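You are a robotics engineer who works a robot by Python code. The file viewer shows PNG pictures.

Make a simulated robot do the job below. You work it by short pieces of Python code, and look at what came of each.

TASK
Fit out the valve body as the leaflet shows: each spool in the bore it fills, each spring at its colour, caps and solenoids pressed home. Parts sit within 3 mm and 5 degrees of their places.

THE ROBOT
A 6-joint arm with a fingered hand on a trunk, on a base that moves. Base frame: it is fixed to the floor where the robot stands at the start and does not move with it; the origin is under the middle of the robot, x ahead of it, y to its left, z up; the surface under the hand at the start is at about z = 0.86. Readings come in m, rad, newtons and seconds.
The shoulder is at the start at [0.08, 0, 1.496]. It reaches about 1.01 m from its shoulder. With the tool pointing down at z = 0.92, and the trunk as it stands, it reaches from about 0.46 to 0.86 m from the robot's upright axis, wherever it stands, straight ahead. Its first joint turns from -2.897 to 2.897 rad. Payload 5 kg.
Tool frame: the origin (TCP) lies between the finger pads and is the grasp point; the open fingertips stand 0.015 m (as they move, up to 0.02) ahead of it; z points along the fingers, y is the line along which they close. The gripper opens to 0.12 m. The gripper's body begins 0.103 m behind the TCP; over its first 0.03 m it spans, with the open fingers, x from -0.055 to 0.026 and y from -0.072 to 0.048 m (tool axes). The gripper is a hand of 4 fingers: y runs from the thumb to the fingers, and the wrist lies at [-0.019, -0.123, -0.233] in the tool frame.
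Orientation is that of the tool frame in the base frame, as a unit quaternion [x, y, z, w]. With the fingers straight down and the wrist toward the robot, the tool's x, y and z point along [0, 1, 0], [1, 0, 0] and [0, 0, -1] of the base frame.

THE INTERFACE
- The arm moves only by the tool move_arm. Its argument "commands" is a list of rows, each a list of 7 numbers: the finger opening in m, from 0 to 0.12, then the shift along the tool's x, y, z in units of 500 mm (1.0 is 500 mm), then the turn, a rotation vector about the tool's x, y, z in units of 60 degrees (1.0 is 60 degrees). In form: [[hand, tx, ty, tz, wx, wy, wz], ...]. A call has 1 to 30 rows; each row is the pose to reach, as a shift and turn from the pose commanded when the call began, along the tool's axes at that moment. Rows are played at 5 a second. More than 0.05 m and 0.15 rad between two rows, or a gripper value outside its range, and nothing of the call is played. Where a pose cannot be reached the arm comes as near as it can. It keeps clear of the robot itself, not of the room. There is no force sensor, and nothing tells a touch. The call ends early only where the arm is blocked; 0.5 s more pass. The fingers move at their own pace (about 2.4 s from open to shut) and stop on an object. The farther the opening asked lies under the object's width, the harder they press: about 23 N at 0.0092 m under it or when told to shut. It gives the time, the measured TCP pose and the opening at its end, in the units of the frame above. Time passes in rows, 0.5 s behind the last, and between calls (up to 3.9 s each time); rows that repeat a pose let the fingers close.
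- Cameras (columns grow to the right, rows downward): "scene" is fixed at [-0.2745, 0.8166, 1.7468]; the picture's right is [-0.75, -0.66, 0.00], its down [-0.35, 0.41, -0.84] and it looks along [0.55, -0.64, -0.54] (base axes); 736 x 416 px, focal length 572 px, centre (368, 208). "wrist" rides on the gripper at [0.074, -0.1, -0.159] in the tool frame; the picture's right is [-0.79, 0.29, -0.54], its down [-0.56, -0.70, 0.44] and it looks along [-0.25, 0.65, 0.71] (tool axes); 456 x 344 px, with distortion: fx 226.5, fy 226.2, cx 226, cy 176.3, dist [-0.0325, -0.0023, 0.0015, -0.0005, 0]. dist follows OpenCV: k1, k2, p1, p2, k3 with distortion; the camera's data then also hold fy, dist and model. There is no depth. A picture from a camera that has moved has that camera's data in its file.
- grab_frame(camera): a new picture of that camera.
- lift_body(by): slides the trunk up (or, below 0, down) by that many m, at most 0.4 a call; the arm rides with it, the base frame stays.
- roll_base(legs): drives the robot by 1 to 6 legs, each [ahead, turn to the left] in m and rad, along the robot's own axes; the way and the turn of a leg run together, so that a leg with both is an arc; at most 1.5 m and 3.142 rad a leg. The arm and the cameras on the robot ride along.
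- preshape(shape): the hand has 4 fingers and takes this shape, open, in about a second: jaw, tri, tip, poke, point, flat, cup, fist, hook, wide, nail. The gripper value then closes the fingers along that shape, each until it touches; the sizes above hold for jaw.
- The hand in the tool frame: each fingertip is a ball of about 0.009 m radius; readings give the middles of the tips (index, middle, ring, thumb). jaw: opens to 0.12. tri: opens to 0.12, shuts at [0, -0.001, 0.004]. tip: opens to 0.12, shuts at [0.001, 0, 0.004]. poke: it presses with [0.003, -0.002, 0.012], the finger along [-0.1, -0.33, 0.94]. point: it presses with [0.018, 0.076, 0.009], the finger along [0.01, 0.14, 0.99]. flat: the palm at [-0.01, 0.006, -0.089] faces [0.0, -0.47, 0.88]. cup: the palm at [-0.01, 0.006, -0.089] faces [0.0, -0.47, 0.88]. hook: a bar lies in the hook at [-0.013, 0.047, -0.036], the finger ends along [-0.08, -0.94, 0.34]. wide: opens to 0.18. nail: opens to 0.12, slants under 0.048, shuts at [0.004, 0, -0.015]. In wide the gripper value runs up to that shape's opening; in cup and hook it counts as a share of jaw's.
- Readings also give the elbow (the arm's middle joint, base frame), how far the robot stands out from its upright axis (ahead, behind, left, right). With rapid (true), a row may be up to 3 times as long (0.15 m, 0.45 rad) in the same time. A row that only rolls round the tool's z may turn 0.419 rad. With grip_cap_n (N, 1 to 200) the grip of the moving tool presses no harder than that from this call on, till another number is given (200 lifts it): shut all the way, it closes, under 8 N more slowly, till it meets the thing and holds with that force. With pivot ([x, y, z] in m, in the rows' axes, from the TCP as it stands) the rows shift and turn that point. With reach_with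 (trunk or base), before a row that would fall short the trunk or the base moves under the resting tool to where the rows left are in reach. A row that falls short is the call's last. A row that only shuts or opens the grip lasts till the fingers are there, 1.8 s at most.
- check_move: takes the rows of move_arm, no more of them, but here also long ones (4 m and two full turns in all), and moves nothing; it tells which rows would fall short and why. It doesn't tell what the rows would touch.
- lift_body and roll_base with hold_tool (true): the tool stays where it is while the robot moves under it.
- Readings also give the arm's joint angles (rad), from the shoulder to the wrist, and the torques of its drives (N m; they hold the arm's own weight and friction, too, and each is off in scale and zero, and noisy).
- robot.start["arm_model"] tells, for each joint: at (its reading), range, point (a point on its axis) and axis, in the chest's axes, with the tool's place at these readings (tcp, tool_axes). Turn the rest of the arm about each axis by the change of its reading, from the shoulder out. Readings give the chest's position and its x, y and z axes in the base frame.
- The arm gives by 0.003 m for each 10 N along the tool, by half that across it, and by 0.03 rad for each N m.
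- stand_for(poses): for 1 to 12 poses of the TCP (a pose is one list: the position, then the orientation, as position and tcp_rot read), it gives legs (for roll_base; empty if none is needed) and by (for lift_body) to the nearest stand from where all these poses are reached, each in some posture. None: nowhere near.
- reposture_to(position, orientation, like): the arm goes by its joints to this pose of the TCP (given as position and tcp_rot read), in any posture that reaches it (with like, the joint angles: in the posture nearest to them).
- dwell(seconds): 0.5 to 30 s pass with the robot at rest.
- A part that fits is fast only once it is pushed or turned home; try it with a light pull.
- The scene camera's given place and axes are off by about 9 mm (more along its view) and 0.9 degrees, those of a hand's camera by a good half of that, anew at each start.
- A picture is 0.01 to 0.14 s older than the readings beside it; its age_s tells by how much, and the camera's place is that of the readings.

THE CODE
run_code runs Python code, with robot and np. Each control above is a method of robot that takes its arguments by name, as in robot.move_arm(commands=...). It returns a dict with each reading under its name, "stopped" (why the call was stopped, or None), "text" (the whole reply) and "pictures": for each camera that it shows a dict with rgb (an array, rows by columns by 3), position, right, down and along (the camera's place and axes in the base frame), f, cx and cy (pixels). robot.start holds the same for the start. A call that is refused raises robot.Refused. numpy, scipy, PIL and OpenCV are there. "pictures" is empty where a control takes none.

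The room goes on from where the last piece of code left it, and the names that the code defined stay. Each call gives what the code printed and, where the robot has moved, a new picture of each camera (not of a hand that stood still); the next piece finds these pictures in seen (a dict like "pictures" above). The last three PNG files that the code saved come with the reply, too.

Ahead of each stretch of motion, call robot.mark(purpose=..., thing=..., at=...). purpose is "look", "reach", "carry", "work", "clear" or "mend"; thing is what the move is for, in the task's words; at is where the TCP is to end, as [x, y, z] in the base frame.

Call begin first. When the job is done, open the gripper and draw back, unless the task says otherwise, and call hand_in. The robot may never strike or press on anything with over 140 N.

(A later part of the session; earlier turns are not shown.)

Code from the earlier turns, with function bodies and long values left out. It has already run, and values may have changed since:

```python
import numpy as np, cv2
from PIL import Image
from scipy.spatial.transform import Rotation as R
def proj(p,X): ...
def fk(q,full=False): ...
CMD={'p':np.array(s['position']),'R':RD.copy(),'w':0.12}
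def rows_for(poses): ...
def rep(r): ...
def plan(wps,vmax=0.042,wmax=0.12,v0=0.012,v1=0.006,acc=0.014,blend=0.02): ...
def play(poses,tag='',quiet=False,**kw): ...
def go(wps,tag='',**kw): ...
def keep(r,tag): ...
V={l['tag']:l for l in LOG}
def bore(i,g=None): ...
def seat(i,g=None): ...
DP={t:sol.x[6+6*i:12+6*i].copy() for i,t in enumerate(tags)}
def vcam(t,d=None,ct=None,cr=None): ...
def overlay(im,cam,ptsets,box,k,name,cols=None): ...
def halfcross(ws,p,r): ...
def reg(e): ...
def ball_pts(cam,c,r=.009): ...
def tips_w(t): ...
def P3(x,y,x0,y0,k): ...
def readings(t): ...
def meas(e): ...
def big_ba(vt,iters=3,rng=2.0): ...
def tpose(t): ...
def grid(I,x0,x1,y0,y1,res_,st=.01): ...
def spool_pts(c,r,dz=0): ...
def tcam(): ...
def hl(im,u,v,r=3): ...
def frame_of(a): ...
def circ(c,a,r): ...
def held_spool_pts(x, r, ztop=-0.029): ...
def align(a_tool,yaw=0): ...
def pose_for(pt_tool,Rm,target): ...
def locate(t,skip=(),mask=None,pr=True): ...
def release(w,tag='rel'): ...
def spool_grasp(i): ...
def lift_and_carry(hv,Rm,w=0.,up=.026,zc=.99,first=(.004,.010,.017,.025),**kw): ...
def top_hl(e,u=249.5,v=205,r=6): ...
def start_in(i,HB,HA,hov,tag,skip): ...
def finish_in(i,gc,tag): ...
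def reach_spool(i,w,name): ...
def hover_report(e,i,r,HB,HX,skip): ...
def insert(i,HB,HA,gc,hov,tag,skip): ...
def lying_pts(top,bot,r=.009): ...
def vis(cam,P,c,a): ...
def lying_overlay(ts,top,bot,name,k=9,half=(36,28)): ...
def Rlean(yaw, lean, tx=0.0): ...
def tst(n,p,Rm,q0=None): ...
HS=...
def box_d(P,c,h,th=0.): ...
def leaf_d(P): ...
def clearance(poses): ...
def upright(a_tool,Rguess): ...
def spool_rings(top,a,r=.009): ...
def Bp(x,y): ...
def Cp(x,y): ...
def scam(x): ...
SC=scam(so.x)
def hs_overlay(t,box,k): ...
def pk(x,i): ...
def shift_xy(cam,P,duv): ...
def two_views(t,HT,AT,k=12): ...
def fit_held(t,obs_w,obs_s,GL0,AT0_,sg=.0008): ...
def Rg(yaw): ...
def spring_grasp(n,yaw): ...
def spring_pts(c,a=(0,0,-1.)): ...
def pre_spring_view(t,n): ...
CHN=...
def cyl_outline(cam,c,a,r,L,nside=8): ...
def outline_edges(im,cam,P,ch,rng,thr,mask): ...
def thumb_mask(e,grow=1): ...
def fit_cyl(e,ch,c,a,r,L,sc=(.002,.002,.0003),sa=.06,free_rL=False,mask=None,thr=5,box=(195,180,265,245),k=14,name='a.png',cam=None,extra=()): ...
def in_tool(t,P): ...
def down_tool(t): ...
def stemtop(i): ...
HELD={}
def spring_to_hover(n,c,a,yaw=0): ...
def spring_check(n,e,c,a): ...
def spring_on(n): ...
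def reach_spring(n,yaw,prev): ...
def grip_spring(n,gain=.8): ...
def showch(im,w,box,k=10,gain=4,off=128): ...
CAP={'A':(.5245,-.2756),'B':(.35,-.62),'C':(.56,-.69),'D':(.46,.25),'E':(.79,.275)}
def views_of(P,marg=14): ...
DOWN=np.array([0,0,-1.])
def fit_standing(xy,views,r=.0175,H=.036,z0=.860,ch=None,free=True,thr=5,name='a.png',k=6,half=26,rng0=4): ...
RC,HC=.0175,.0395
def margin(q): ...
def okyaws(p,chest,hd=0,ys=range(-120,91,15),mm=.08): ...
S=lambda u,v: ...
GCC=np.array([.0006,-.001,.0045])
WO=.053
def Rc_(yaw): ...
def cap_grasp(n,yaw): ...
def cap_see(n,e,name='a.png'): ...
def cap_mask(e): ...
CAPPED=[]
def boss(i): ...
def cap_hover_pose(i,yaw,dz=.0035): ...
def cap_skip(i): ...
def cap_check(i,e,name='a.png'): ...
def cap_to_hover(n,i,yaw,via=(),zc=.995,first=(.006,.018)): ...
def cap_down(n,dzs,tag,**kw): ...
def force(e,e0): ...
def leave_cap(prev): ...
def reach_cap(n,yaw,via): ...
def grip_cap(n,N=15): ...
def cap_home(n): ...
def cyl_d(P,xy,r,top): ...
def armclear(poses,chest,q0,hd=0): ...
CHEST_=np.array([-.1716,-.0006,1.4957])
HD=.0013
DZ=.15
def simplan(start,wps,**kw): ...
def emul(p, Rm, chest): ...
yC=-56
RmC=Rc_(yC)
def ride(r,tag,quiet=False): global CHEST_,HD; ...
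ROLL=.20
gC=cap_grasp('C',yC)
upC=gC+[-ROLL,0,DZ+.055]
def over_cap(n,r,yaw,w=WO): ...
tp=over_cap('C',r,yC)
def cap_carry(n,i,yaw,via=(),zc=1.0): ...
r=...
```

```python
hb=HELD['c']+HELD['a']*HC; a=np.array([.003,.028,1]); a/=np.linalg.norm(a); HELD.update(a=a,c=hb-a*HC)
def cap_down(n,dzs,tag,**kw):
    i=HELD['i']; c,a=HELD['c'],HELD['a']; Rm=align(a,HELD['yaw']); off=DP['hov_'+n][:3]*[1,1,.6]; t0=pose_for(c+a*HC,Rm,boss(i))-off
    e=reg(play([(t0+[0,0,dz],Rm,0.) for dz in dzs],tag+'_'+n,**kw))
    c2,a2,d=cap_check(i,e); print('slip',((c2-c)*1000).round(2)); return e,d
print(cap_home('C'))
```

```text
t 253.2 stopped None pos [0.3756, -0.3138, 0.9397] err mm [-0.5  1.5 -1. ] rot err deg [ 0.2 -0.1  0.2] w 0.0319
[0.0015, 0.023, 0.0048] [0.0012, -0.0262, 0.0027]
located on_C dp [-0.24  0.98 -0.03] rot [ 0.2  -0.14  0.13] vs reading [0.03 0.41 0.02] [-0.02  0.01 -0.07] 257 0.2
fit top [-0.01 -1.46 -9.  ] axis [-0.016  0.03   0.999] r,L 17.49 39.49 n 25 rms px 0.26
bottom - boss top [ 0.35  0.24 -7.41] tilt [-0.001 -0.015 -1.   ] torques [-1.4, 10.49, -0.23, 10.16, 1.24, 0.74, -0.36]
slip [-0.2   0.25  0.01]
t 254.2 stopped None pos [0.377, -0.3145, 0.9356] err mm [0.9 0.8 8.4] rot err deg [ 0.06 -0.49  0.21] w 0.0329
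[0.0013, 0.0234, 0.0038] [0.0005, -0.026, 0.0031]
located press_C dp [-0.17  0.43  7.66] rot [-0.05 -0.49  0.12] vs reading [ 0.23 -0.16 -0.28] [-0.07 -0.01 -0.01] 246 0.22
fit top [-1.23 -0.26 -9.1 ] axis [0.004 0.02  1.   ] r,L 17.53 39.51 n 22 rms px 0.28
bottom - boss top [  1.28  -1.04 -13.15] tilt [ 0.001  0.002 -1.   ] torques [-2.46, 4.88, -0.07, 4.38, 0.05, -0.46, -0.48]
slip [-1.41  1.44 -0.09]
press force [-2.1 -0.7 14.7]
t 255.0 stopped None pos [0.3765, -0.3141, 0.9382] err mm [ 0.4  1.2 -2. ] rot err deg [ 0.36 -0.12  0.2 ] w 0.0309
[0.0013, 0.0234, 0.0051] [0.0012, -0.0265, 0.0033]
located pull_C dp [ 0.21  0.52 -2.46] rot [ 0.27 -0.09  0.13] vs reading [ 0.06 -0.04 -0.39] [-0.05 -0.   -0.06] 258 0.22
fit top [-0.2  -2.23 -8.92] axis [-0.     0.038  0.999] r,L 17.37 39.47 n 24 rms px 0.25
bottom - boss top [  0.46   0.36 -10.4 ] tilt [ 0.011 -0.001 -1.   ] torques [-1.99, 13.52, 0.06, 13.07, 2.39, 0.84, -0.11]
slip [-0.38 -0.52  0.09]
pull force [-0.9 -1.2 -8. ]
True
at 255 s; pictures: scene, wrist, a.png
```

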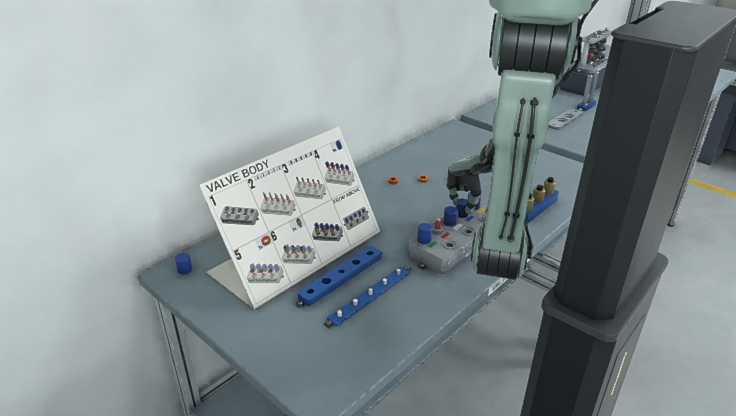

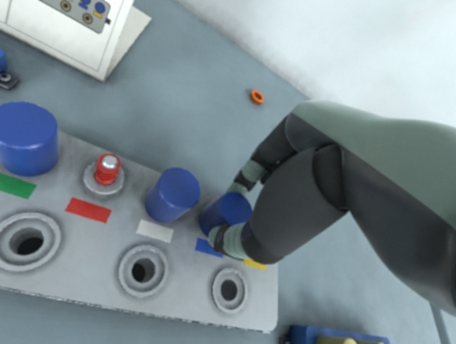

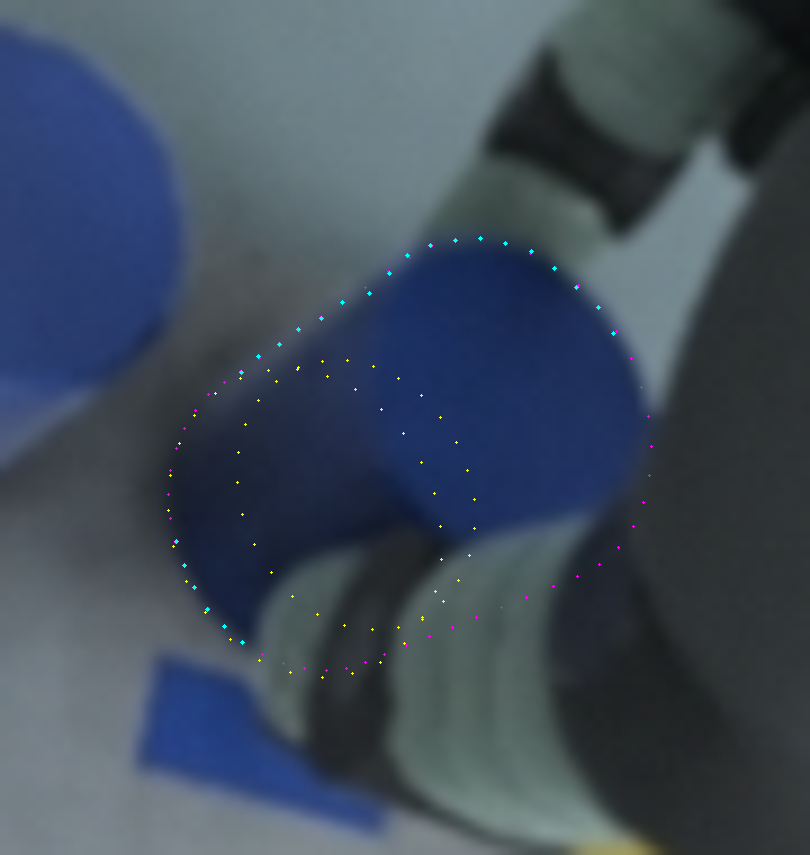

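```python
CAPPED.append(3)
qn=np.array(V['pull_C']['joint angles'])
for yE,DZE in((-62,.24),(-66,.24),(-70,.25)):
    gE=cap_grasp('E',yE); RmE=Rc_(yE); upE=gE+[0,0,DZE+.055]
    wps=[(np.r_[CMD['p'][:2],.99],CMD['R'],.05),(np.array([.53,-.02,1.12]),Rc_(-25),WO),(np.array([.66,.23,upE[2]+.005]),Rc_(-50),WO),(upE,RmE,WO)]
    ps=plan(wps,blend=.07,v1=.012); o=armclear(ps,CHEST_,qn); print(yE,len(ps),clearance(ps),o); print(robot.check_move(commands=rows_for(ps[:30]))['text'].split('\n')[0])
    q=o[-1]; best=[]
    for h in np.linspace(0,DZE,9):
        pp=[(upE-[0,0,h],RmE,WO)]; best.append((clearance(pp)['leaflet'][0],armclear(pp,CHEST_-[0,0,h],q)[0]['leaflet'][0]))
    print(best); pp=[(gE+[0,0,dz],RmE,WO) for dz in(.04,.02,0)]; print(clearance(pp),armclear(pp,CHEST_-[0,0,DZE],q)); print(emul(gE,RmE,CHEST_-[0,0,DZE]))
```

```text
-62 23 {'table': (123, 0, 11), 'body': (76, 0, 11), 'stems': (36, 0, 11), 'rack': (228, 6, 11), 'leaflet': (89, 15, 7), 'sol': (158, 0, 12), 'wall': (26, 22, 0)} ({'leaflet': (219, 19, 'fore'), 'sol': (246, 0, 'fore'), 'stems': (193, 11, 'upper'), 'wall': (85, 22, 'fore'), 'table': (159, 9, 'upper')}, 'joint margin', (np.float64(0.0), 11), 'ik err', np.float64(0.03603), array([-0.55,  1.1 ,  0.  ,  0.8 , -0.65, -1.88,  1.42]))
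would fall short: row 13, 14, 15, 16, 17, 18, 19, 20, 21, 22 (row 13: joint 5 at its end (1 is at the shoulder); short by 0.028 m and 0.052 rad; another posture of the arm reaches the last pose; with reach_with the robot looks for a place from which the rows are in reach)
[(119, 230), (95, 203), (73, 175), (59, 148), (51, 122), (47, 97), (40, 74), (40, 53), (37, 38)]
{'table': (62, 2, 11), 'body': (501, 2, 6), 'stems': (522, 2, 6), 'rack': (271, 2, 12), 'leaflet': (39, 0, 10), 'sol': (849, 2, 6), 'wall': (26, 0, 0)} ({'leaflet': (24, 2, 'fore'), 'sol': (514, 0, 'upper'), 'stems': (263, 2, 'upper'), 'wall': (85, 0, 'fore'), 'table': (157, 2, 'upper')}, 'joint margin', (np.float64(0.16), 0), 'ik err', np.float64(0.0), array([-0.55,  1.06,  0.  ,  0.73, -0.63, -1.78,  1.49]))
every row is in reach
-66 23 {'table': (123, 0, 11), 'body': (76, 0, 11), 'stems': (36, 0, 11), 'rack': (228, 6, 11), 'leaflet': (89, 15, 7), 'sol': (158, 0, 12), 'wall': (17, 22, 0)} ({'leaflet': (218, 19, 'fore'), 'sol': (246, 0, 'fore'), 'stems': (193, 11, 'upper'), 'wall': (79, 22, 'fore'), 'table': (159, 9, 'upper')}, 'joint margin', (np.float64(0.0), 12), 'ik err', np.float64(0.03604), array([-0.55,  1.14,  0.  ,  0.72, -0.65, -1.88,  1.5 ]))
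would fall short: row 13, 14, 15, 16, 17, 18, 19, 20, 21, 22, 23 (row 13: joint 5 at its end (1 is at the shoulder); short by 0.028 m and 0.052 rad; another posture of the arm reaches the last pose; with reach_with the robot looks for a place from which the rows are in reach)
[(117, 235), (93, 207), (72, 179), (58, 151), (51, 125), (46, 100), (39, 77), (43, 56), (41, 40)]
{'table': (62, 2, 11), 'body': (499, 2, 6), 'stems': (520, 2, 6), 'rack': (268, 2, 6), 'leaflet': (43, 0, 10), 'sol': (848, 2, 6), 'wall': (17, 0, 0)} ({'leaflet': (26, 2, 'fore'), 'sol': (514, 0, 'upper'), 'stems': (271, 2, 'upper'), 'wall': (79, 0, 'fore'), 'table': (173, 2, 'upper')}, 'joint margin', (np.float64(0.15), 0), 'ik err', np.float64(0.0), array([-0.55,  1.11,  0.  ,  0.63, -0.63, -1.78,  1.58]))
every row is in reach
-70 23 {'table': (123, 0, 11), 'body': (76, 0, 11), 'stems': (36, 0, 11), 'rack': (228, 6, 11), 'leaflet': (95, 14, 7), 'sol': (158, 0, 12), 'wall': (8, 22, 0)} ({'leaflet': (221, 19, 'fore'), 'sol': (246, 0, 'fore'), 'stems': (193, 11, 'upper'), 'wall': (72, 22, 'fore'), 'table': (159, 9, 'upper')}, 'joint margin', (np.float64(0.0), 11), 'ik err', np.float64(0.04033), array([-0.55,  1.19,  0.  ,  0.64, -0.64, -1.9 ,  1.58]))
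would fall short: row 13, 14, 15, 16, 17, 18, 19, 20, 21, 22, 23 (row 13: joint 5 at its end (1 is at the shoulder); short by 0.03 m and 0.052 rad; another posture of the arm reaches the last pose; with reach_with the robot looks for a place from which the rows are in reach)
[(124, 247), (98, 217), (76, 188), (58, 159), (52, 131), (47, 105), (39, 80), (42, 59), (44, 41)]
{'table': (62, 2, 11), 'body': (498, 2, 6), 'stems': (519, 2, 6), 'rack': (266, 2, 6), 'leaflet': (46, 0, 10), 'sol': (848, 2, 6), 'wall': (8, 0, 0)} ({'leaflet': (28, 2, 'fore'), 'sol': (509, 0, 'upper'), 'stems': (274, 2, 'upper'), 'wall': (72, 0, 'fore'), 'table': (185, 2, 'upper')}, 'joint margin', (np.float64(0.13), 0), 'ik err', np.float64(0.0), array([-0.55,  1.16,  0.  ,  0.54, -0.62, -1.8 ,  1.66]))
every row is in reach
at 255 s; pictures: scene, wrist
```

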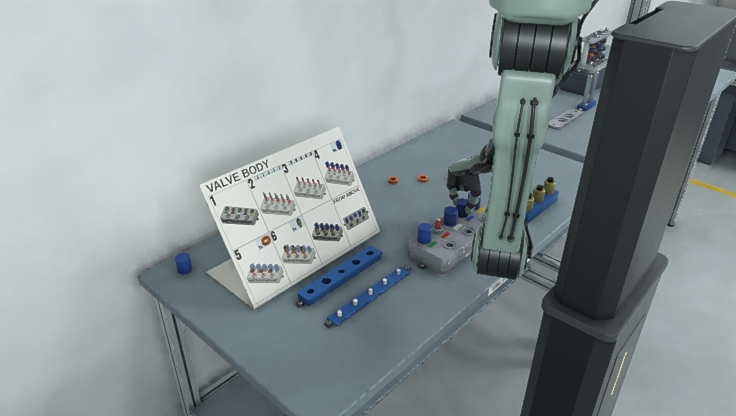

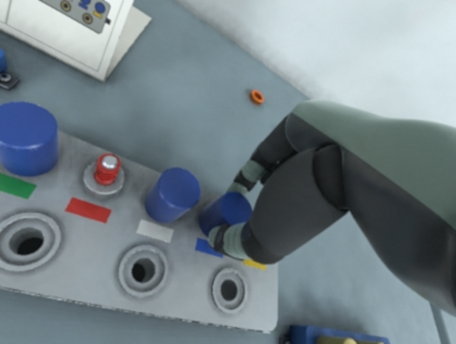

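```python
def lp(pose,chest,q): return (clearance([pose])['leaflet'][0],armclear([pose],chest,q)[0]['leaflet'][0])
for yE,DZE in((-58,.15),(-61,.17)):
    gE=cap_grasp('E',yE); RmE=Rc_(yE); upE=gE+[0,0,DZE+.055]
    viaE=[(np.array([.47,.12,1.0]),Rc_(-5),WO),(np.array([.585,.345,1.05]),Rc_(-20),WO),(np.array([.745,.35,upE[2]-.005]),Rc_(yE+10),WO)]
    wps=[(np.r_[CMD['p'][:2],.988],CMD['R'],.05)]+viaE+[(upE,RmE,WO)]
    ps=plan(wps,blend=.05,v1=.012,vmax=.046,wmax=.13); o=armclear(ps,CHEST_,qn); print(yE,len(ps),clearance(ps),o); print(robot.check_move(commands=rows_for(ps[:30]))['text'].split('\n')[0])
    q=o[-1]; print([lp((upE-[0,0,h],RmE,WO),CHEST_-[0,0,h],q) for h in np.linspace(0,DZE,7)])
    pp=[(gE+[0,0,dz],RmE,WO) for dz in(.04,.02,0)]; print(clearance(pp),armclear(pp,CHEST_-[0,0,DZE],q)); print(emul(gE,RmE,CHEST_-[0,0,DZE]))
    print([clearance([p])['leaflet'][0] for p in ps])
```

```text
-58 25 {'table': (123, 0, 11), 'body': (76, 0, 11), 'stems': (36, 0, 11), 'rack': (145, 7, 7), 'leaflet': (32, 19, 6), 'sol': (158, 0, 12), 'wall': (29, 24, 5)} ({'leaflet': (164, 24, 'fore'), 'sol': (246, 0, 'fore'), 'stems': (201, 0, 'fore'), 'wall': (91, 24, 'fore'), 'table': (162, 14, 'upper')}, 'joint margin', (np.float64(0.14), 8), 'ik err', np.float64(0.0), array([-0.55,  1.01,  0.  ,  0.73, -0.62, -1.7 ,  1.46]))
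would fall short: row 7, 8, 9, 10, 11, 12, 13, 14, 15, 16, 17, 18, 19, 20, 21, 22, 23, 24, 25 (row 7: the arm would meet the robot's body; short by 0.028 m and 0.017 rad; another posture of the arm reaches the last pose; with reach_with the robot looks for a place from which the rows are in reach)
[(61, 164), (53, 141), (52, 119), (43, 98), (41, 78), (35, 60), (33, 45)]
{'table': (62, 2, 11), 'body': (502, 2, 6), 'stems': (523, 2, 6), 'rack': (272, 2, 12), 'leaflet': (35, 0, 10), 'sol': (850, 2, 6), 'wall': (29, 0, 5)} ({'leaflet': (29, 2, 'fore'), 'sol': (561, 0, 'upper'), 'stems': (308, 0, 'upper'), 'wall': (91, 0, 'fore'), 'table': (212, 2, 'fore')}, 'joint margin', (np.float64(0.34), 0), 'ik err', np.float64(0.0), array([-0.55,  1.02,  0.  ,  0.56, -0.62, -1.57,  1.56]))
every row is in reach
[224, 231, 215, 186, 163, 149, 142, 136, 129, 123, 116, 109, 100, 89, 78, 67, 60, 53, 43, 32, 34, 43, 50, 56, 61]
-61 25 {'table': (124, 0, 11), 'body': (77, 0, 11), 'stems': (37, 0, 11), 'rack': (145, 7, 7), 'leaflet': (33, 19, 6), 'sol': (158, 0, 12), 'wall': (28, 24, 0)} ({'leaflet': (181, 24, 'fore'), 'sol': (246, 0, 'fore'), 'stems': (201, 0, 'fore'), 'wall': (87, 24, 'fore'), 'table': (162, 13, 'upper')}, 'joint margin', (np.float64(0.14), 8), 'ik err', np.float64(0.0), array([-0.55,  1.05,  0.  ,  0.72, -0.63, -1.75,  1.49]))
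would fall short: row 7, 8, 9, 10, 11, 12, 13, 14, 15, 16, 17, 18, 19, 20, 21, 22, 23, 24, 25 (row 7: the arm would meet the robot's body; short by 0.033 m and 0.017 rad; another posture of the arm reaches the last pose; with reach_with the robot looks for a place from which the rows are in reach)
[(68, 181), (58, 155), (51, 129), (45, 105), (40, 82), (39, 61), (36, 44)]
{'table': (62, 2, 11), 'body': (501, 2, 6), 'stems': (522, 2, 6), 'rack': (271, 2, 12), 'leaflet': (38, 0, 10), 'sol': (849, 2, 6), 'wall': (28, 0, 0)} ({'leaflet': (29, 2, 'fore'), 'sol': (552, 0, 'upper'), 'stems': (303, 0, 'upper'), 'wall': (87, 0, 'fore'), 'table': (212, 2, 'fore')}, 'joint margin', (np.float64(0.29), 0), 'ik err', np.float64(0.0), array([-0.55,  1.05,  0.  ,  0.55, -0.62, -1.62,  1.59]))
every row is in reach
[224, 231, 214, 184, 162, 149, 141, 135, 128, 122, 115, 107, 98, 86, 75, 64, 58, 53, 42, 33, 38, 49, 57, 63, 68]
at 255 s; pictures: scene, wrist
```

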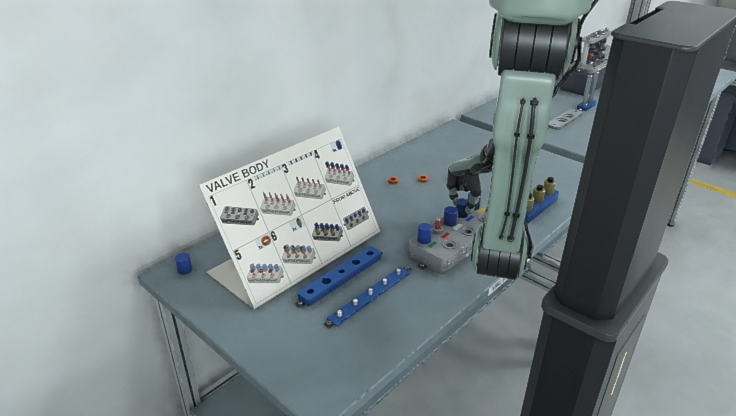

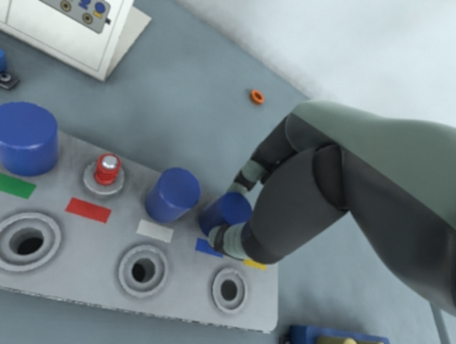

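```python
yE,DZE=-60,.16
gE=cap_grasp('E',yE); RmE=Rc_(yE); upE=gE+[0,0,DZE+.055]
viaE=[(np.array([.50,-.12,1.0]),Rc_(-10),WO),(np.array([.52,.16,1.015]),Rc_(-5),WO),(np.array([.60,.355,1.05]),Rc_(-22),WO),(np.array([.755,.36,upE[2]-.005]),Rc_(yE+10),WO)]
wps=[(np.r_[CMD['p'][:2],.988],CMD['R'],.05)]+viaE+[(upE,RmE,WO)]
ps=plan(wps,blend=.05,v1=.012,vmax=.046,wmax=.13); o=armclear(ps,CHEST_,qn); print(yE,len(ps),clearance(ps),o); print(robot.check_move(commands=rows_for(ps[:30]))['text'].split('\n')[0])
print([clearance([p])['leaflet'][0] for p in ps])
def okline(p,Rm):
    t=robot.check_move(commands=rows_for([(np.r_[CMD['p'][:2],1.0],CMD['R'],0),(np.array(p),Rm,0)]))['text'].split('\n')[0]
    return 'ok' if 'every row' in t else ('body' if "robot's body" in t else t[17:70])
for nm,P in(('b1',bore(1)),('s0',seat(0)),('s1',seat(1)),('s2',seat(2))):
    for z in(1.005,.92): print(nm,z,{y:okline(np.r_[P[:2],z],Rc_(y)) for y in(-60,-40,-20,0,20)})
```

```text
-60 26 {'table': (123, 0, 11), 'body': (76, 0, 11), 'stems': (36, 0, 11), 'rack': (154, 8, 11), 'leaflet': (41, 20, 6), 'sol': (158, 0, 12), 'wall': (30, 25, 5)} ({'leaflet': (173, 25, 'fore'), 'sol': (246, 0, 'fore'), 'stems': (201, 0, 'fore'), 'wall': (88, 25, 'fore'), 'table': (161, 14, 'upper')}, 'joint margin', (np.float64(0.22), 19), 'ik err', np.float64(0.0), array([-0.55,  1.03,  0.  ,  0.72, -0.62, -1.73,  1.49]))
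every row is in reach
[224, 230, 213, 175, 140, 109, 88, 78, 75, 75, 75, 74, 74, 71, 65, 56, 48, 47, 49, 45, 41, 49, 56, 59, 60, 64]
b1 1.005 {-60: 'body', -40: 'ok', -20: 'ok', 0: 'ok', 20: 'ok'}
b1 0.92 {-60: 'body', -40: 'body', -20: 'ok', 0: 'ok', 20: 'ok'}
s0 1.005 {-60: 'body', -40: 'body', -20: 'ok', 0: 'ok', 20: 'ok'}
s0 0.92 {-60: 'body', -40: 'body', -20: 'body', 0: 'ok', 20: 'ok'}
s1 1.005 {-60: 'ok', -40: 'ok', -20: 'ok', 0: 'ok', 20: ' row 2 (row 2: joint 5 at its end (1 is at the should'}
s1 0.92 {-60: 'body', -40: 'ok', -20: 'ok', 0: 'ok', 20: 'ok'}
s2 1.005 {-60: 'ok', -40: 'ok', -20: 'ok', 0: 'ok', 20: ' row 2 (row 2: joint 5 at its end (1 is at the should'}
s2 0.92 {-60: 'ok', -40: 'ok', -20: 'ok', 0: 'ok', 20: 'ok'}
at 255 s; pictures: scene, wrist
```

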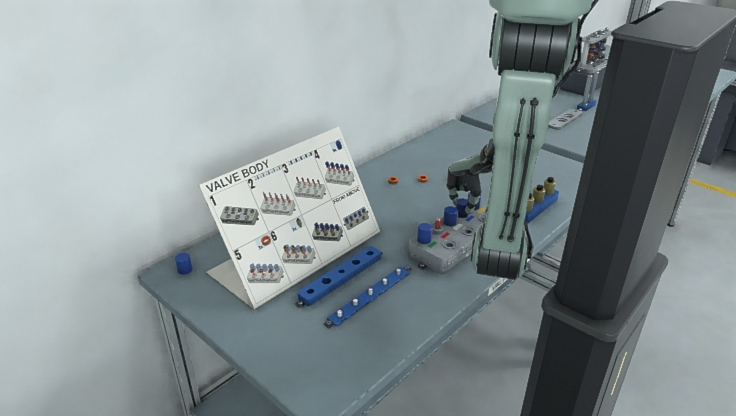

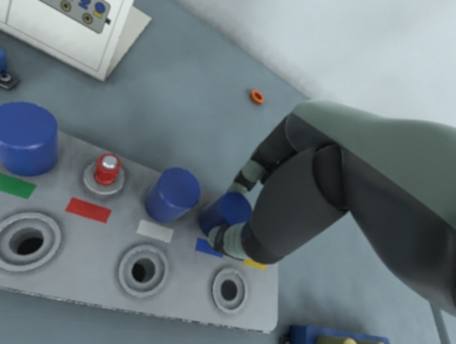

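```python
leave_cap('C')
viaE=[(np.array([.50,-.12,1.0]),Rc_(-10),WO),(np.array([.515,.16,1.015]),Rc_(-5),WO),(np.array([.595,.365,1.05]),Rc_(-22),WO),(np.array([.755,.365,upE[2]-.005]),Rc_(yE+10),WO)]
ps=plan([(np.r_[CMD['p'][:2],.988],CMD['R'],.05)]+viaE+[(upE,RmE,WO)],blend=.04,v1=.010,vmax=.046,wmax=.13)
t=robot.check_move(commands=rows_for(ps[:30]))['text'].split('\n')[0]; print(len(ps),t,clearance(ps))
if 'every row' in t:
    robot.mark(purpose='reach',thing='cap',at=gE.tolist())
    e=reg(play(ps,'out_E'))
```

```text
located rel_C dp [0.85 0.7  0.86] rot [ 0.24 -0.2   0.16] vs reading [-0.1   0.28 -0.19] [-0.03  0.01 -0.01] 242 0.19
fit top [-1.05 -2.62 -5.36] axis [-0.003  0.032  0.999] r,L 17.41 39.49 n 21 rms px 0.3
released cap: off its place (mm) [-0.02 -0.11  0.34] axis [ 0.006 -0.002 -1.   ]
26 every row is in reach {'table': (123, 0, 11), 'body': (76, 0, 11), 'stems': (36, 0, 11), 'rack': (154, 8, 11), 'leaflet': (48, 20, 6), 'sol': (158, 0, 12), 'wall': (30, 25, 5)}
t 262.3 stopped None pos [0.7854, 0.2825, 1.1067] err mm [-2.6  3.   0.7] rot err deg [ 0.2  -0.06  0.49] w 0.0527
at 262 s; pictures: scene, wrist, c.png
```

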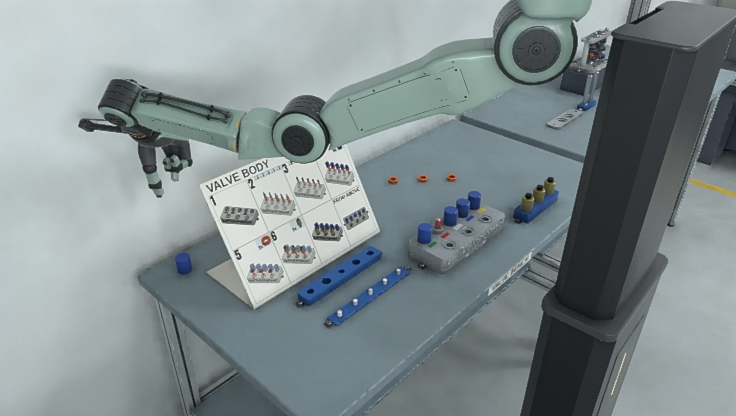

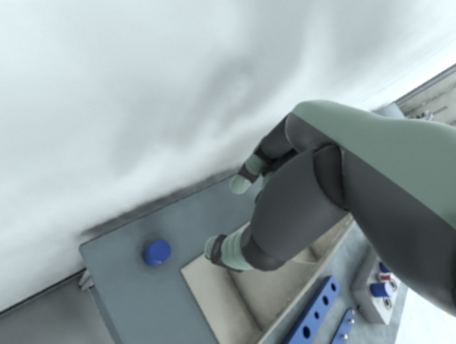

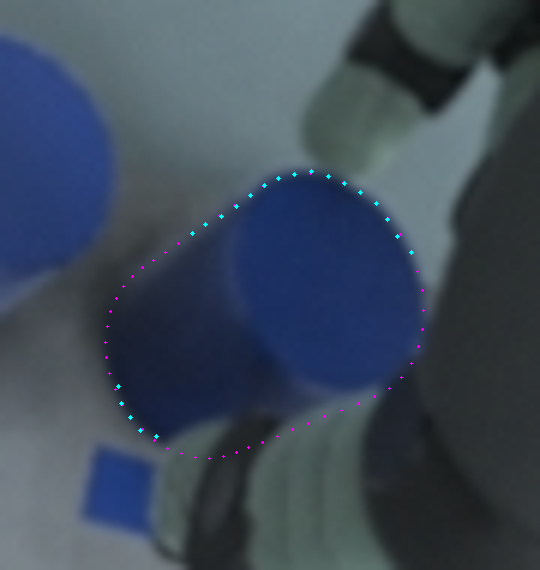

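```python
e=V['out_E']; q=np.array(e['joint angles']); pts=fk(q,True)[2]+CHEST_; print(pts.round(3),e['elbow'])
I=cv2.resize(e['pictures']['scene']['rgb'][40:240,60:400],None,fx=4,fy=4,interpolation=cv2.INTER_CUBIC)
def ball(P,r,col):
    u,v=proj(SC,P)[0]; z=(P-SC['position'])@SC['along']; cv2.circle(I,(int((u-60)*4),int((v-40)*4)),int(r/z*SC['f']*4),col,1)
for c_,r_ in HS: ball(CMD['p']+CMD['R']@np.array(c_),r_,(255,0,255))
for s_ in np.linspace(0,1,6): ball(pts[3]+s_*(pts[5]-pts[3]),.055,(255,255,0))
Image.fromarray(I).save('a.png')
cp=vcam('out_E',meas(e)[0]); o_=np.array([.5275,-.1565,.864]); u_=np.array([.0375,1,0]); u_/=np.linalg.norm(u_); v_=np.array([.149,-.006,.26]); v_/=np.linalg.norm(v_)
overlay(e['pictures']['wrist']['rgb'],cp,[o_+u_*.42+np.outer(np.linspace(0,.3,40),v_),cyl_outline(cp,np.r_[CAP['E'],.86+HC],DOWN,RC,HC)],(100,200,400,344),4,'b.png')
```

```text
[[0.106 0.001 1.601]
 [0.106 0.001 1.496]
 [0.195 0.055 1.433]
 [0.419 0.193 1.317]
 [0.516 0.253 1.3  ]
 [0.71  0.372 1.343]
 [0.73  0.337 1.286]] [0.4195, 0.1939, 1.3184]
at 262 s; pictures: a.png, b.png
```

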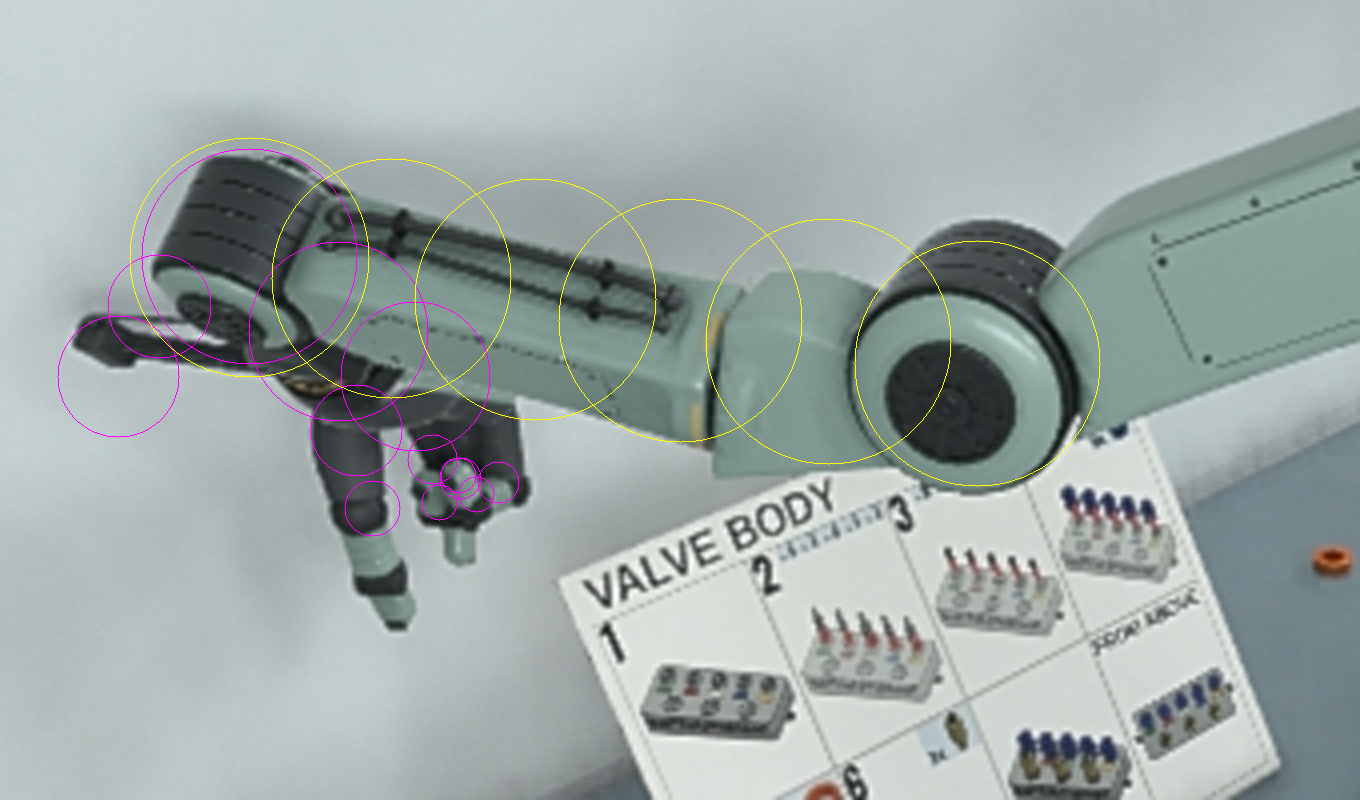

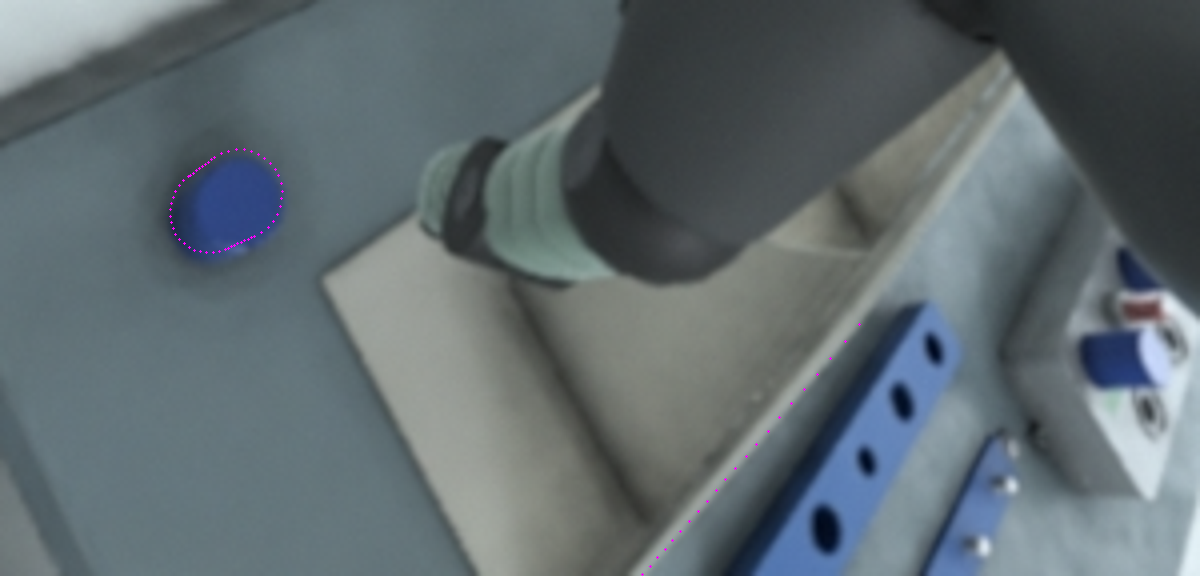

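```python
r=ride(robot.lift_body(by=-DZE),'lower')
if not r['stopped']:
    tp=over_cap('E',r,yE); print(tp,CMD['p'])
    if np.abs(tp-CMD['p'])[:2].max()<.008:
        e=reg(go([(np.r_[tp[:2],CMD['p'][2]-.02],RmE,WO),(tp,RmE,WO)],'pre_E')); cap_see('E',e)
```

```text
lower chest [0.026  0.0003 1.3358] 0.0005 stopped None
t 264.9 stopped None pos [0.7851, 0.2817, 0.9472] err mm [-2.5  2.4  1.5] rot err deg [-0.02 -0.12  0.49] w 0.0527
DP [-3.2  2.1  1.5] [ 0.02 -0.11  0.53]
fit top [ 0.52  0.26 47.63] axis [-0.002  0.029  1.   ] r,L 17.57 39.48 n 45 rms px 0.28
cap at [0.7844 0.2827] was [0.7878 0.2813]
[0.787  0.2798 0.8902] [0.7876 0.2793 0.9457]
t 266.1 stopped None pos [0.7832, 0.2833, 0.891] err mm [-3.8  3.5  0.8] rot err deg [-0.05 -0.01  0.49] w 0.0527
predicted top in tool [ 0.98  0.4  -8.93]
fit top [ 1.59  0.75 -8.88] axis [-0.001  0.03   1.   ] r,L 17.62 39.33 n 39 rms px 0.34
offset from grip centre [0.97 2.13 0.  ]
at 266 s; pictures: scene, wrist, b.png, a.png
```

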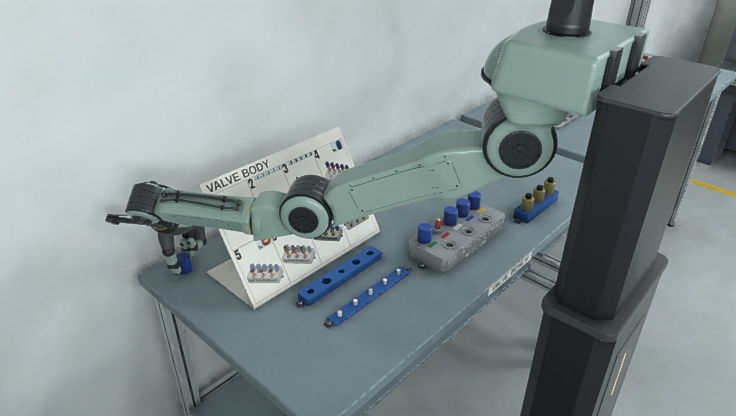

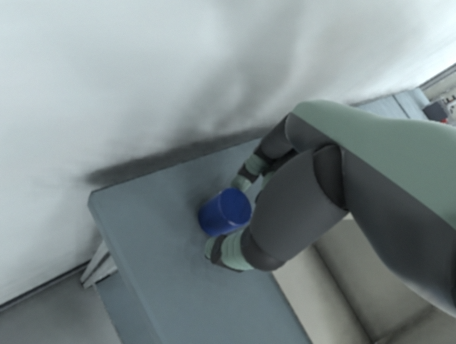

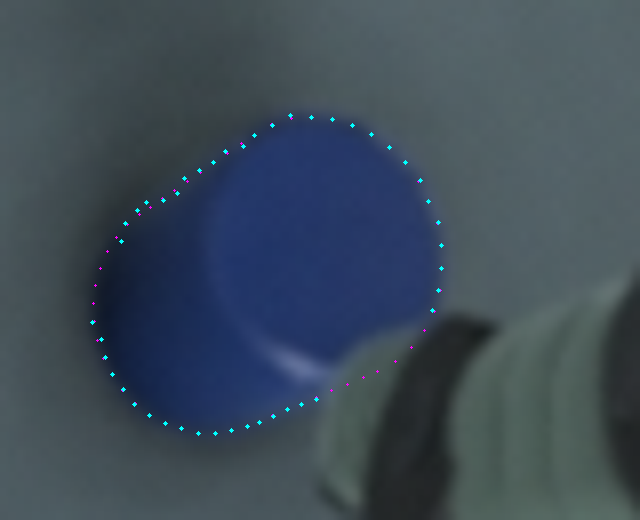

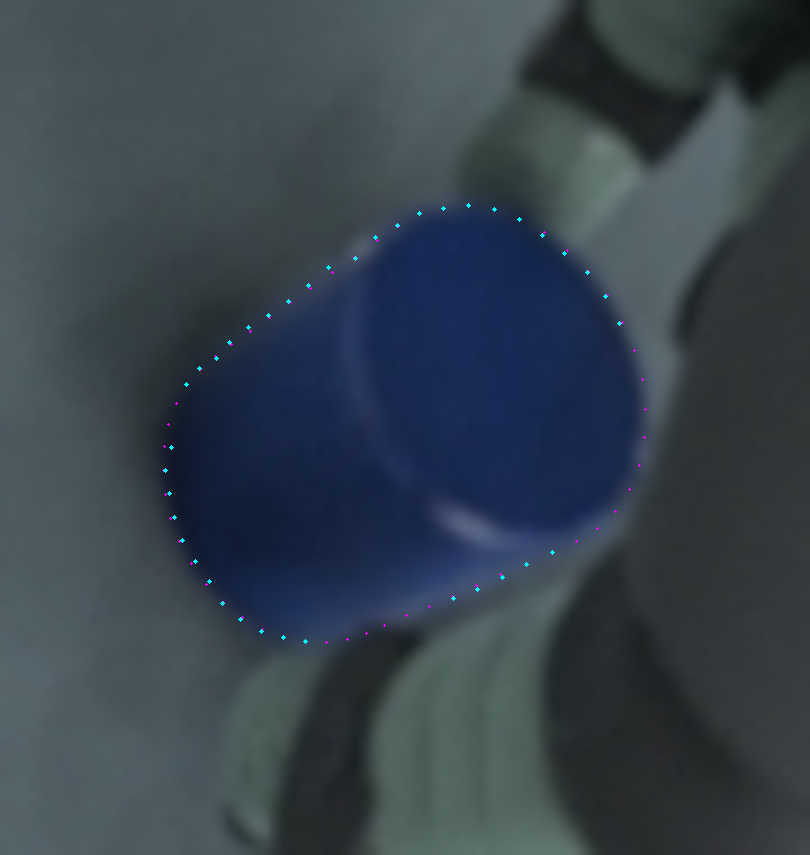

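```python
if grip_cap('E'):
    robot.mark(purpose='carry',thing='cap onto its bore',at=[.379,-.207,.936])
    r=ride(robot.lift_body(by=DZE),'raise')
    via=[(np.array([.755,.368,1.06]),Rc_(yE+10),0.),(np.array([.59,.368,1.04]),Rc_(-22),0.),(np.array([.505,.16,1.015]),Rc_(-5),0.),(np.array([.485,-.13,1.012]),Rc_(-3),0.)]
    hv,Rm=cap_hover_pose(1,-2)
    ps=plan(via+[(np.r_[hv[:2],1.005],Rm,0.),(hv,Rm,0.)],blend=.025,v0=.012,acc=.011,v1=.004,vmax=.047,wmax=.13)
    HS.append(((0,0,.012),.027)); print(len(ps),clearance(ps[:-5])); HS.pop(); print(armclear(ps,CHEST_,r['joint angles'])); print(robot.check_move(commands=rows_for(ps[:30]))['text'].split('\n')[0])
```

```text
t 268.2 stopped None pos [0.785, 0.2822, 0.89] err mm [-3.1  3.  -0.2] rot err deg [-0.05 -0.01  0.49] w 0.0323
[[0.0007, 0.0217, 0.0036], [0.0002, -0.0268, 0.0036]]
fit top [ 1.04 -2.34 -8.92] axis [-0.013  0.043  0.999] r,L 17.53 39.49 n 32 rms px 0.23
raise chest [0.0256 0.0012 1.4935] 0.0005 stopped None
t 270.6 stopped None pos [0.7855, 0.2823, 1.051] err mm [-2.2  2.2  3.1] rot err deg [-0.05 -0.01  0.49] w 0.0324
25 {'table': (109, 19, 13), 'body': (68, 19, 13), 'stems': (37, 19, 13), 'rack': (91, 16, 13), 'leaflet': (44, 9, 13), 'sol': (323, 19, 13), 'wall': (34, 0, 5)}
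({'leaflet': (138, 0, 'fore'), 'sol': (294, 24, 'fore'), 'stems': (203, 24, 'fore'), 'wall': (95, 0, 'fore'), 'table': (159, 10, 'upper')}, 'joint margin', (np.float64(0.22), 15), 'ik err', np.float64(0.0), array([ 0.96, -0.21,  0.  ,  2.2 ,  0.48, -1.6 , -0.81]))
every row is in reach
at 271 s; pictures: scene, wrist, c.png
```

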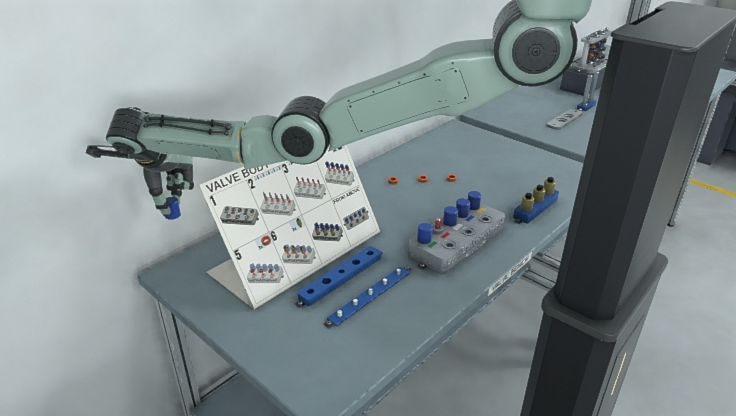

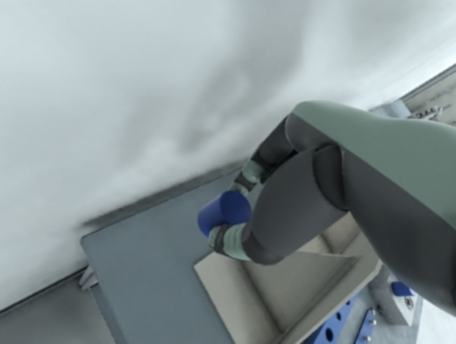

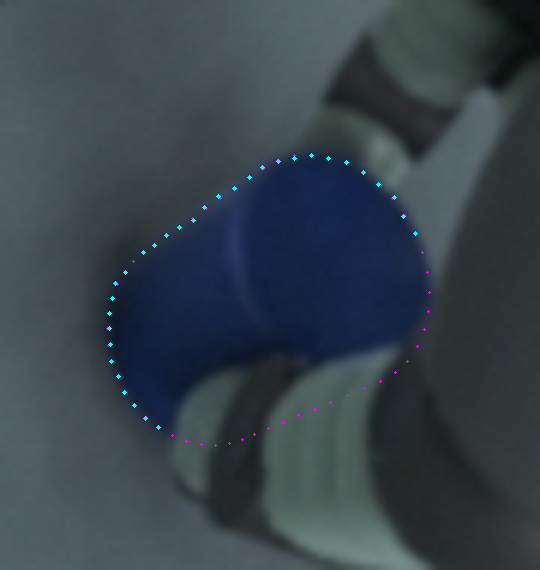

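```python
best=np.array([.0262,.0002,1.4957]); CMD['p']=CMD['p']+best-CHEST_; CHEST_=best
ps=plan(via+[(np.r_[hv[:2],1.005],Rm,0.),(hv,Rm,0.)],blend=.025,v0=.012,acc=.011,v1=.003,vmax=.047,wmax=.13)
e=reg(play(ps,'hov_E')); c2,a2,d=cap_check(1,e); HELD.update(c=c2,a=a2,yaw=-2,i=1)
```

```text
t 276.3 stopped None pos [0.3785, -0.2076, 0.9535] err mm [-2.3  1.3  1.9] rot err deg [ 0.02 -0.04  0.13] w 0.0323
[0.0007, 0.0217, 0.0036] [-0.0001, -0.0263, 0.0026]
located hov_E dp [-2.5   0.93  1.09] rot [0.01 0.01 0.14] vs reading [-0.07 -0.23  0.38] [-0.02  0.    0.03] 251 0.23
fit top [ 1.35 -1.81 -8.95] axis [-0.016  0.026  1.   ] r,L 17.51 39.51 n 33 rms px 0.31
bottom - boss top [-2.44  0.62  4.6 ] tilt [-0.017 -0.003 -1.   ] torques [-1.98, 7.95, -0.09, 9.96, 1.2, 0.79, -0.38]
at 276 s; pictures: scene, wrist, a.png
```

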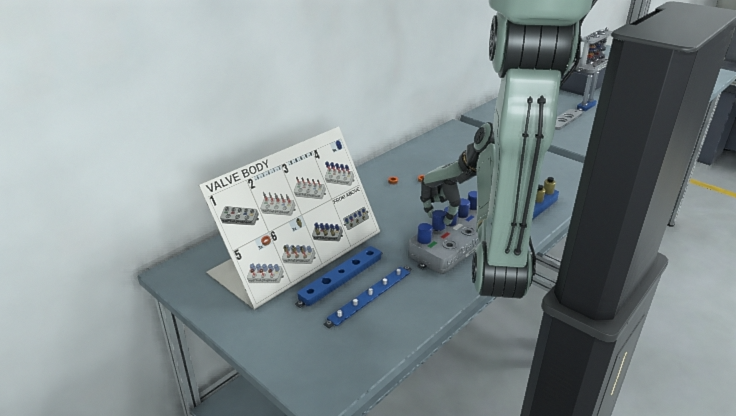

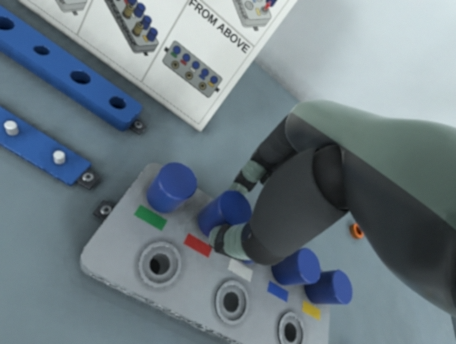

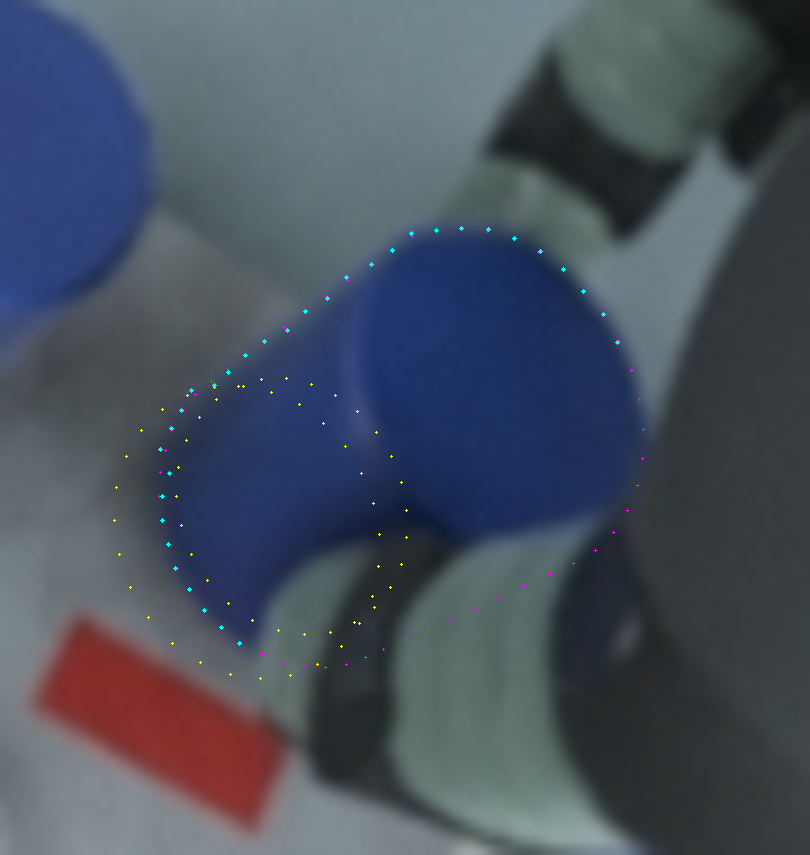

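```python
e,d=cap_down('E',(.003,.0015),'near')
DP['hov_E']=DP['near_E'].copy()
def cap_home(n,dzs=(.0018,0.,-.002,-.005,-.008)):
    e0,d=cap_down(n,dzs,'on')
    if d[2]>-.0062 or np.abs(d[:2]).max()>.002: print('not on'); return False
    robot.mark(purpose='work',thing='press the cap home',at=(CMD['p']-[0,0,.003]).tolist())
    e,d=cap_down(n,(-.0115,-.015,-.0185,-.0215),'press'); f1=force(e,e0); print('press force',f1.round(1))
    e,d=cap_down(n,(-.017,-.0125,-.0085),'pull'); f2=force(e,e0); print('pull force',f2.round(1))
    return f1[2]>12 and f2[2]<-2.5
if np.abs(d[:2]).max()<.0015: print(cap_home('E',(0.,-.002,-.005,-.008)))
```

```text
t 276.9 stopped None pos [0.382, -0.208, 0.9489] err mm [-0.7  1.6 -0.1] rot err deg [0.09 0.05 0.05] w 0.0323
[0.0007, 0.0217, 0.0036] [-0.0001, -0.0263, 0.0026]
located near_E dp [-2.09  1.24  0.32] rot [ 0.11 -0.02  0.16] vs reading [ 0.02 -0.32  0.11] [0.01 0.   0.06] 247 0.2
fit top [ 1.26 -1.65 -8.98] axis [-0.012  0.02   1.   ] r,L 17.54 39.51 n 33 rms px 0.22
bottom - boss top [0.34 0.45 1.2 ] tilt [-0.006  0.006 -1.   ] torques [-0.93, 7.22, -0.06, 10.19, 1.42, 0.82, -0.37]
slip [-0.09  0.17 -0.04]
t 278.0 stopped None pos [0.3805, -0.2087, 0.9411] err mm [-1.8  1.2  1.2] rot err deg [0.09 0.05 0.05] w 0.0323
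[0.0007, 0.0217, 0.0036] [-0.0001, -0.0263, 0.0026]
located on_E dp [-1.61  1.3   0.73] rot [ 0.13 -0.01  0.12] vs reading [0.69 0.08 0.25] [ 0.02 -0.01 -0.02] 240 0.19
fit top [ 1.15 -1.69 -8.96] axis [-0.007  0.025  1.   ] r,L 17.51 39.5 n 33 rms px 0.28
bottom - boss top [ 0.57  0.28 -7.45] tilt [-0.001  0.012 -1.   ] torques [-1.49, 7.31, -0.15, 10.06, 1.37, 0.81, -0.38]
slip [-0.21  0.12 -0.02]
t 279.0 stopped None pos [0.3814, -0.2086, 0.9352] err mm [-0.9  1.3  8.8] rot err deg [-0.08 -0.44  0.05] w 0.0337
[0.0007, 0.0217, 0.0036] [0.001, -0.0264, 0.0024]
located press_E dp [-1.15  0.88  8.31] rot [-0.08 -0.4   0.15] vs reading [ 0.31 -0.83 -0.31] [-0.02 -0.    0.02] 236 0.18
fit top [ 0.84 -0.64 -9.06] axis [-0.012  0.017  1.   ] r,L 17.62 39.52 n 28 rms px 0.24
bottom - boss top [  1.95  -0.77 -13.31] tilt [-0.002  0.003 -1.   ] torques [-1.86, 3.57, -0.36, 4.05, -0.44, -0.07, -0.61]
slip [-0.51  1.18 -0.12]
press force [-2.4  1.4 16.5]
t 279.8 stopped None pos [0.3814, -0.2093, 0.9381] err mm [-0.9  0.6 -1.3] rot err deg [ 0.17 -0.04  0.21] w 0.0321
[0.0007, 0.0217, 0.0036] [-0.0004, -0.0276, 0.0026]
located pull_E dp [-1.45  1.06 -1.8 ] rot [ 0.17 -0.05  0.13] vs reading [-0.    0.51  0.11] [ 0.    0.01 -0.07] 240 0.18
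fit top [ 1.43 -2.44 -8.88] axis [-0.018  0.025  1.   ] r,L 17.44 39.47 n 32 rms px 0.38
bottom - boss top [ -0.03  -0.06 -10.55] tilt [-0.001  0.001 -1.   ] torques [-1.33, 9.24, 0.06, 12.4, 2.19, 1.43, -0.27]
slip [ 0.08 -0.63  0.07]
pull force [-0.1  0.1 -6.1]
True
at 280 s; pictures: scene, wrist, a.png
```

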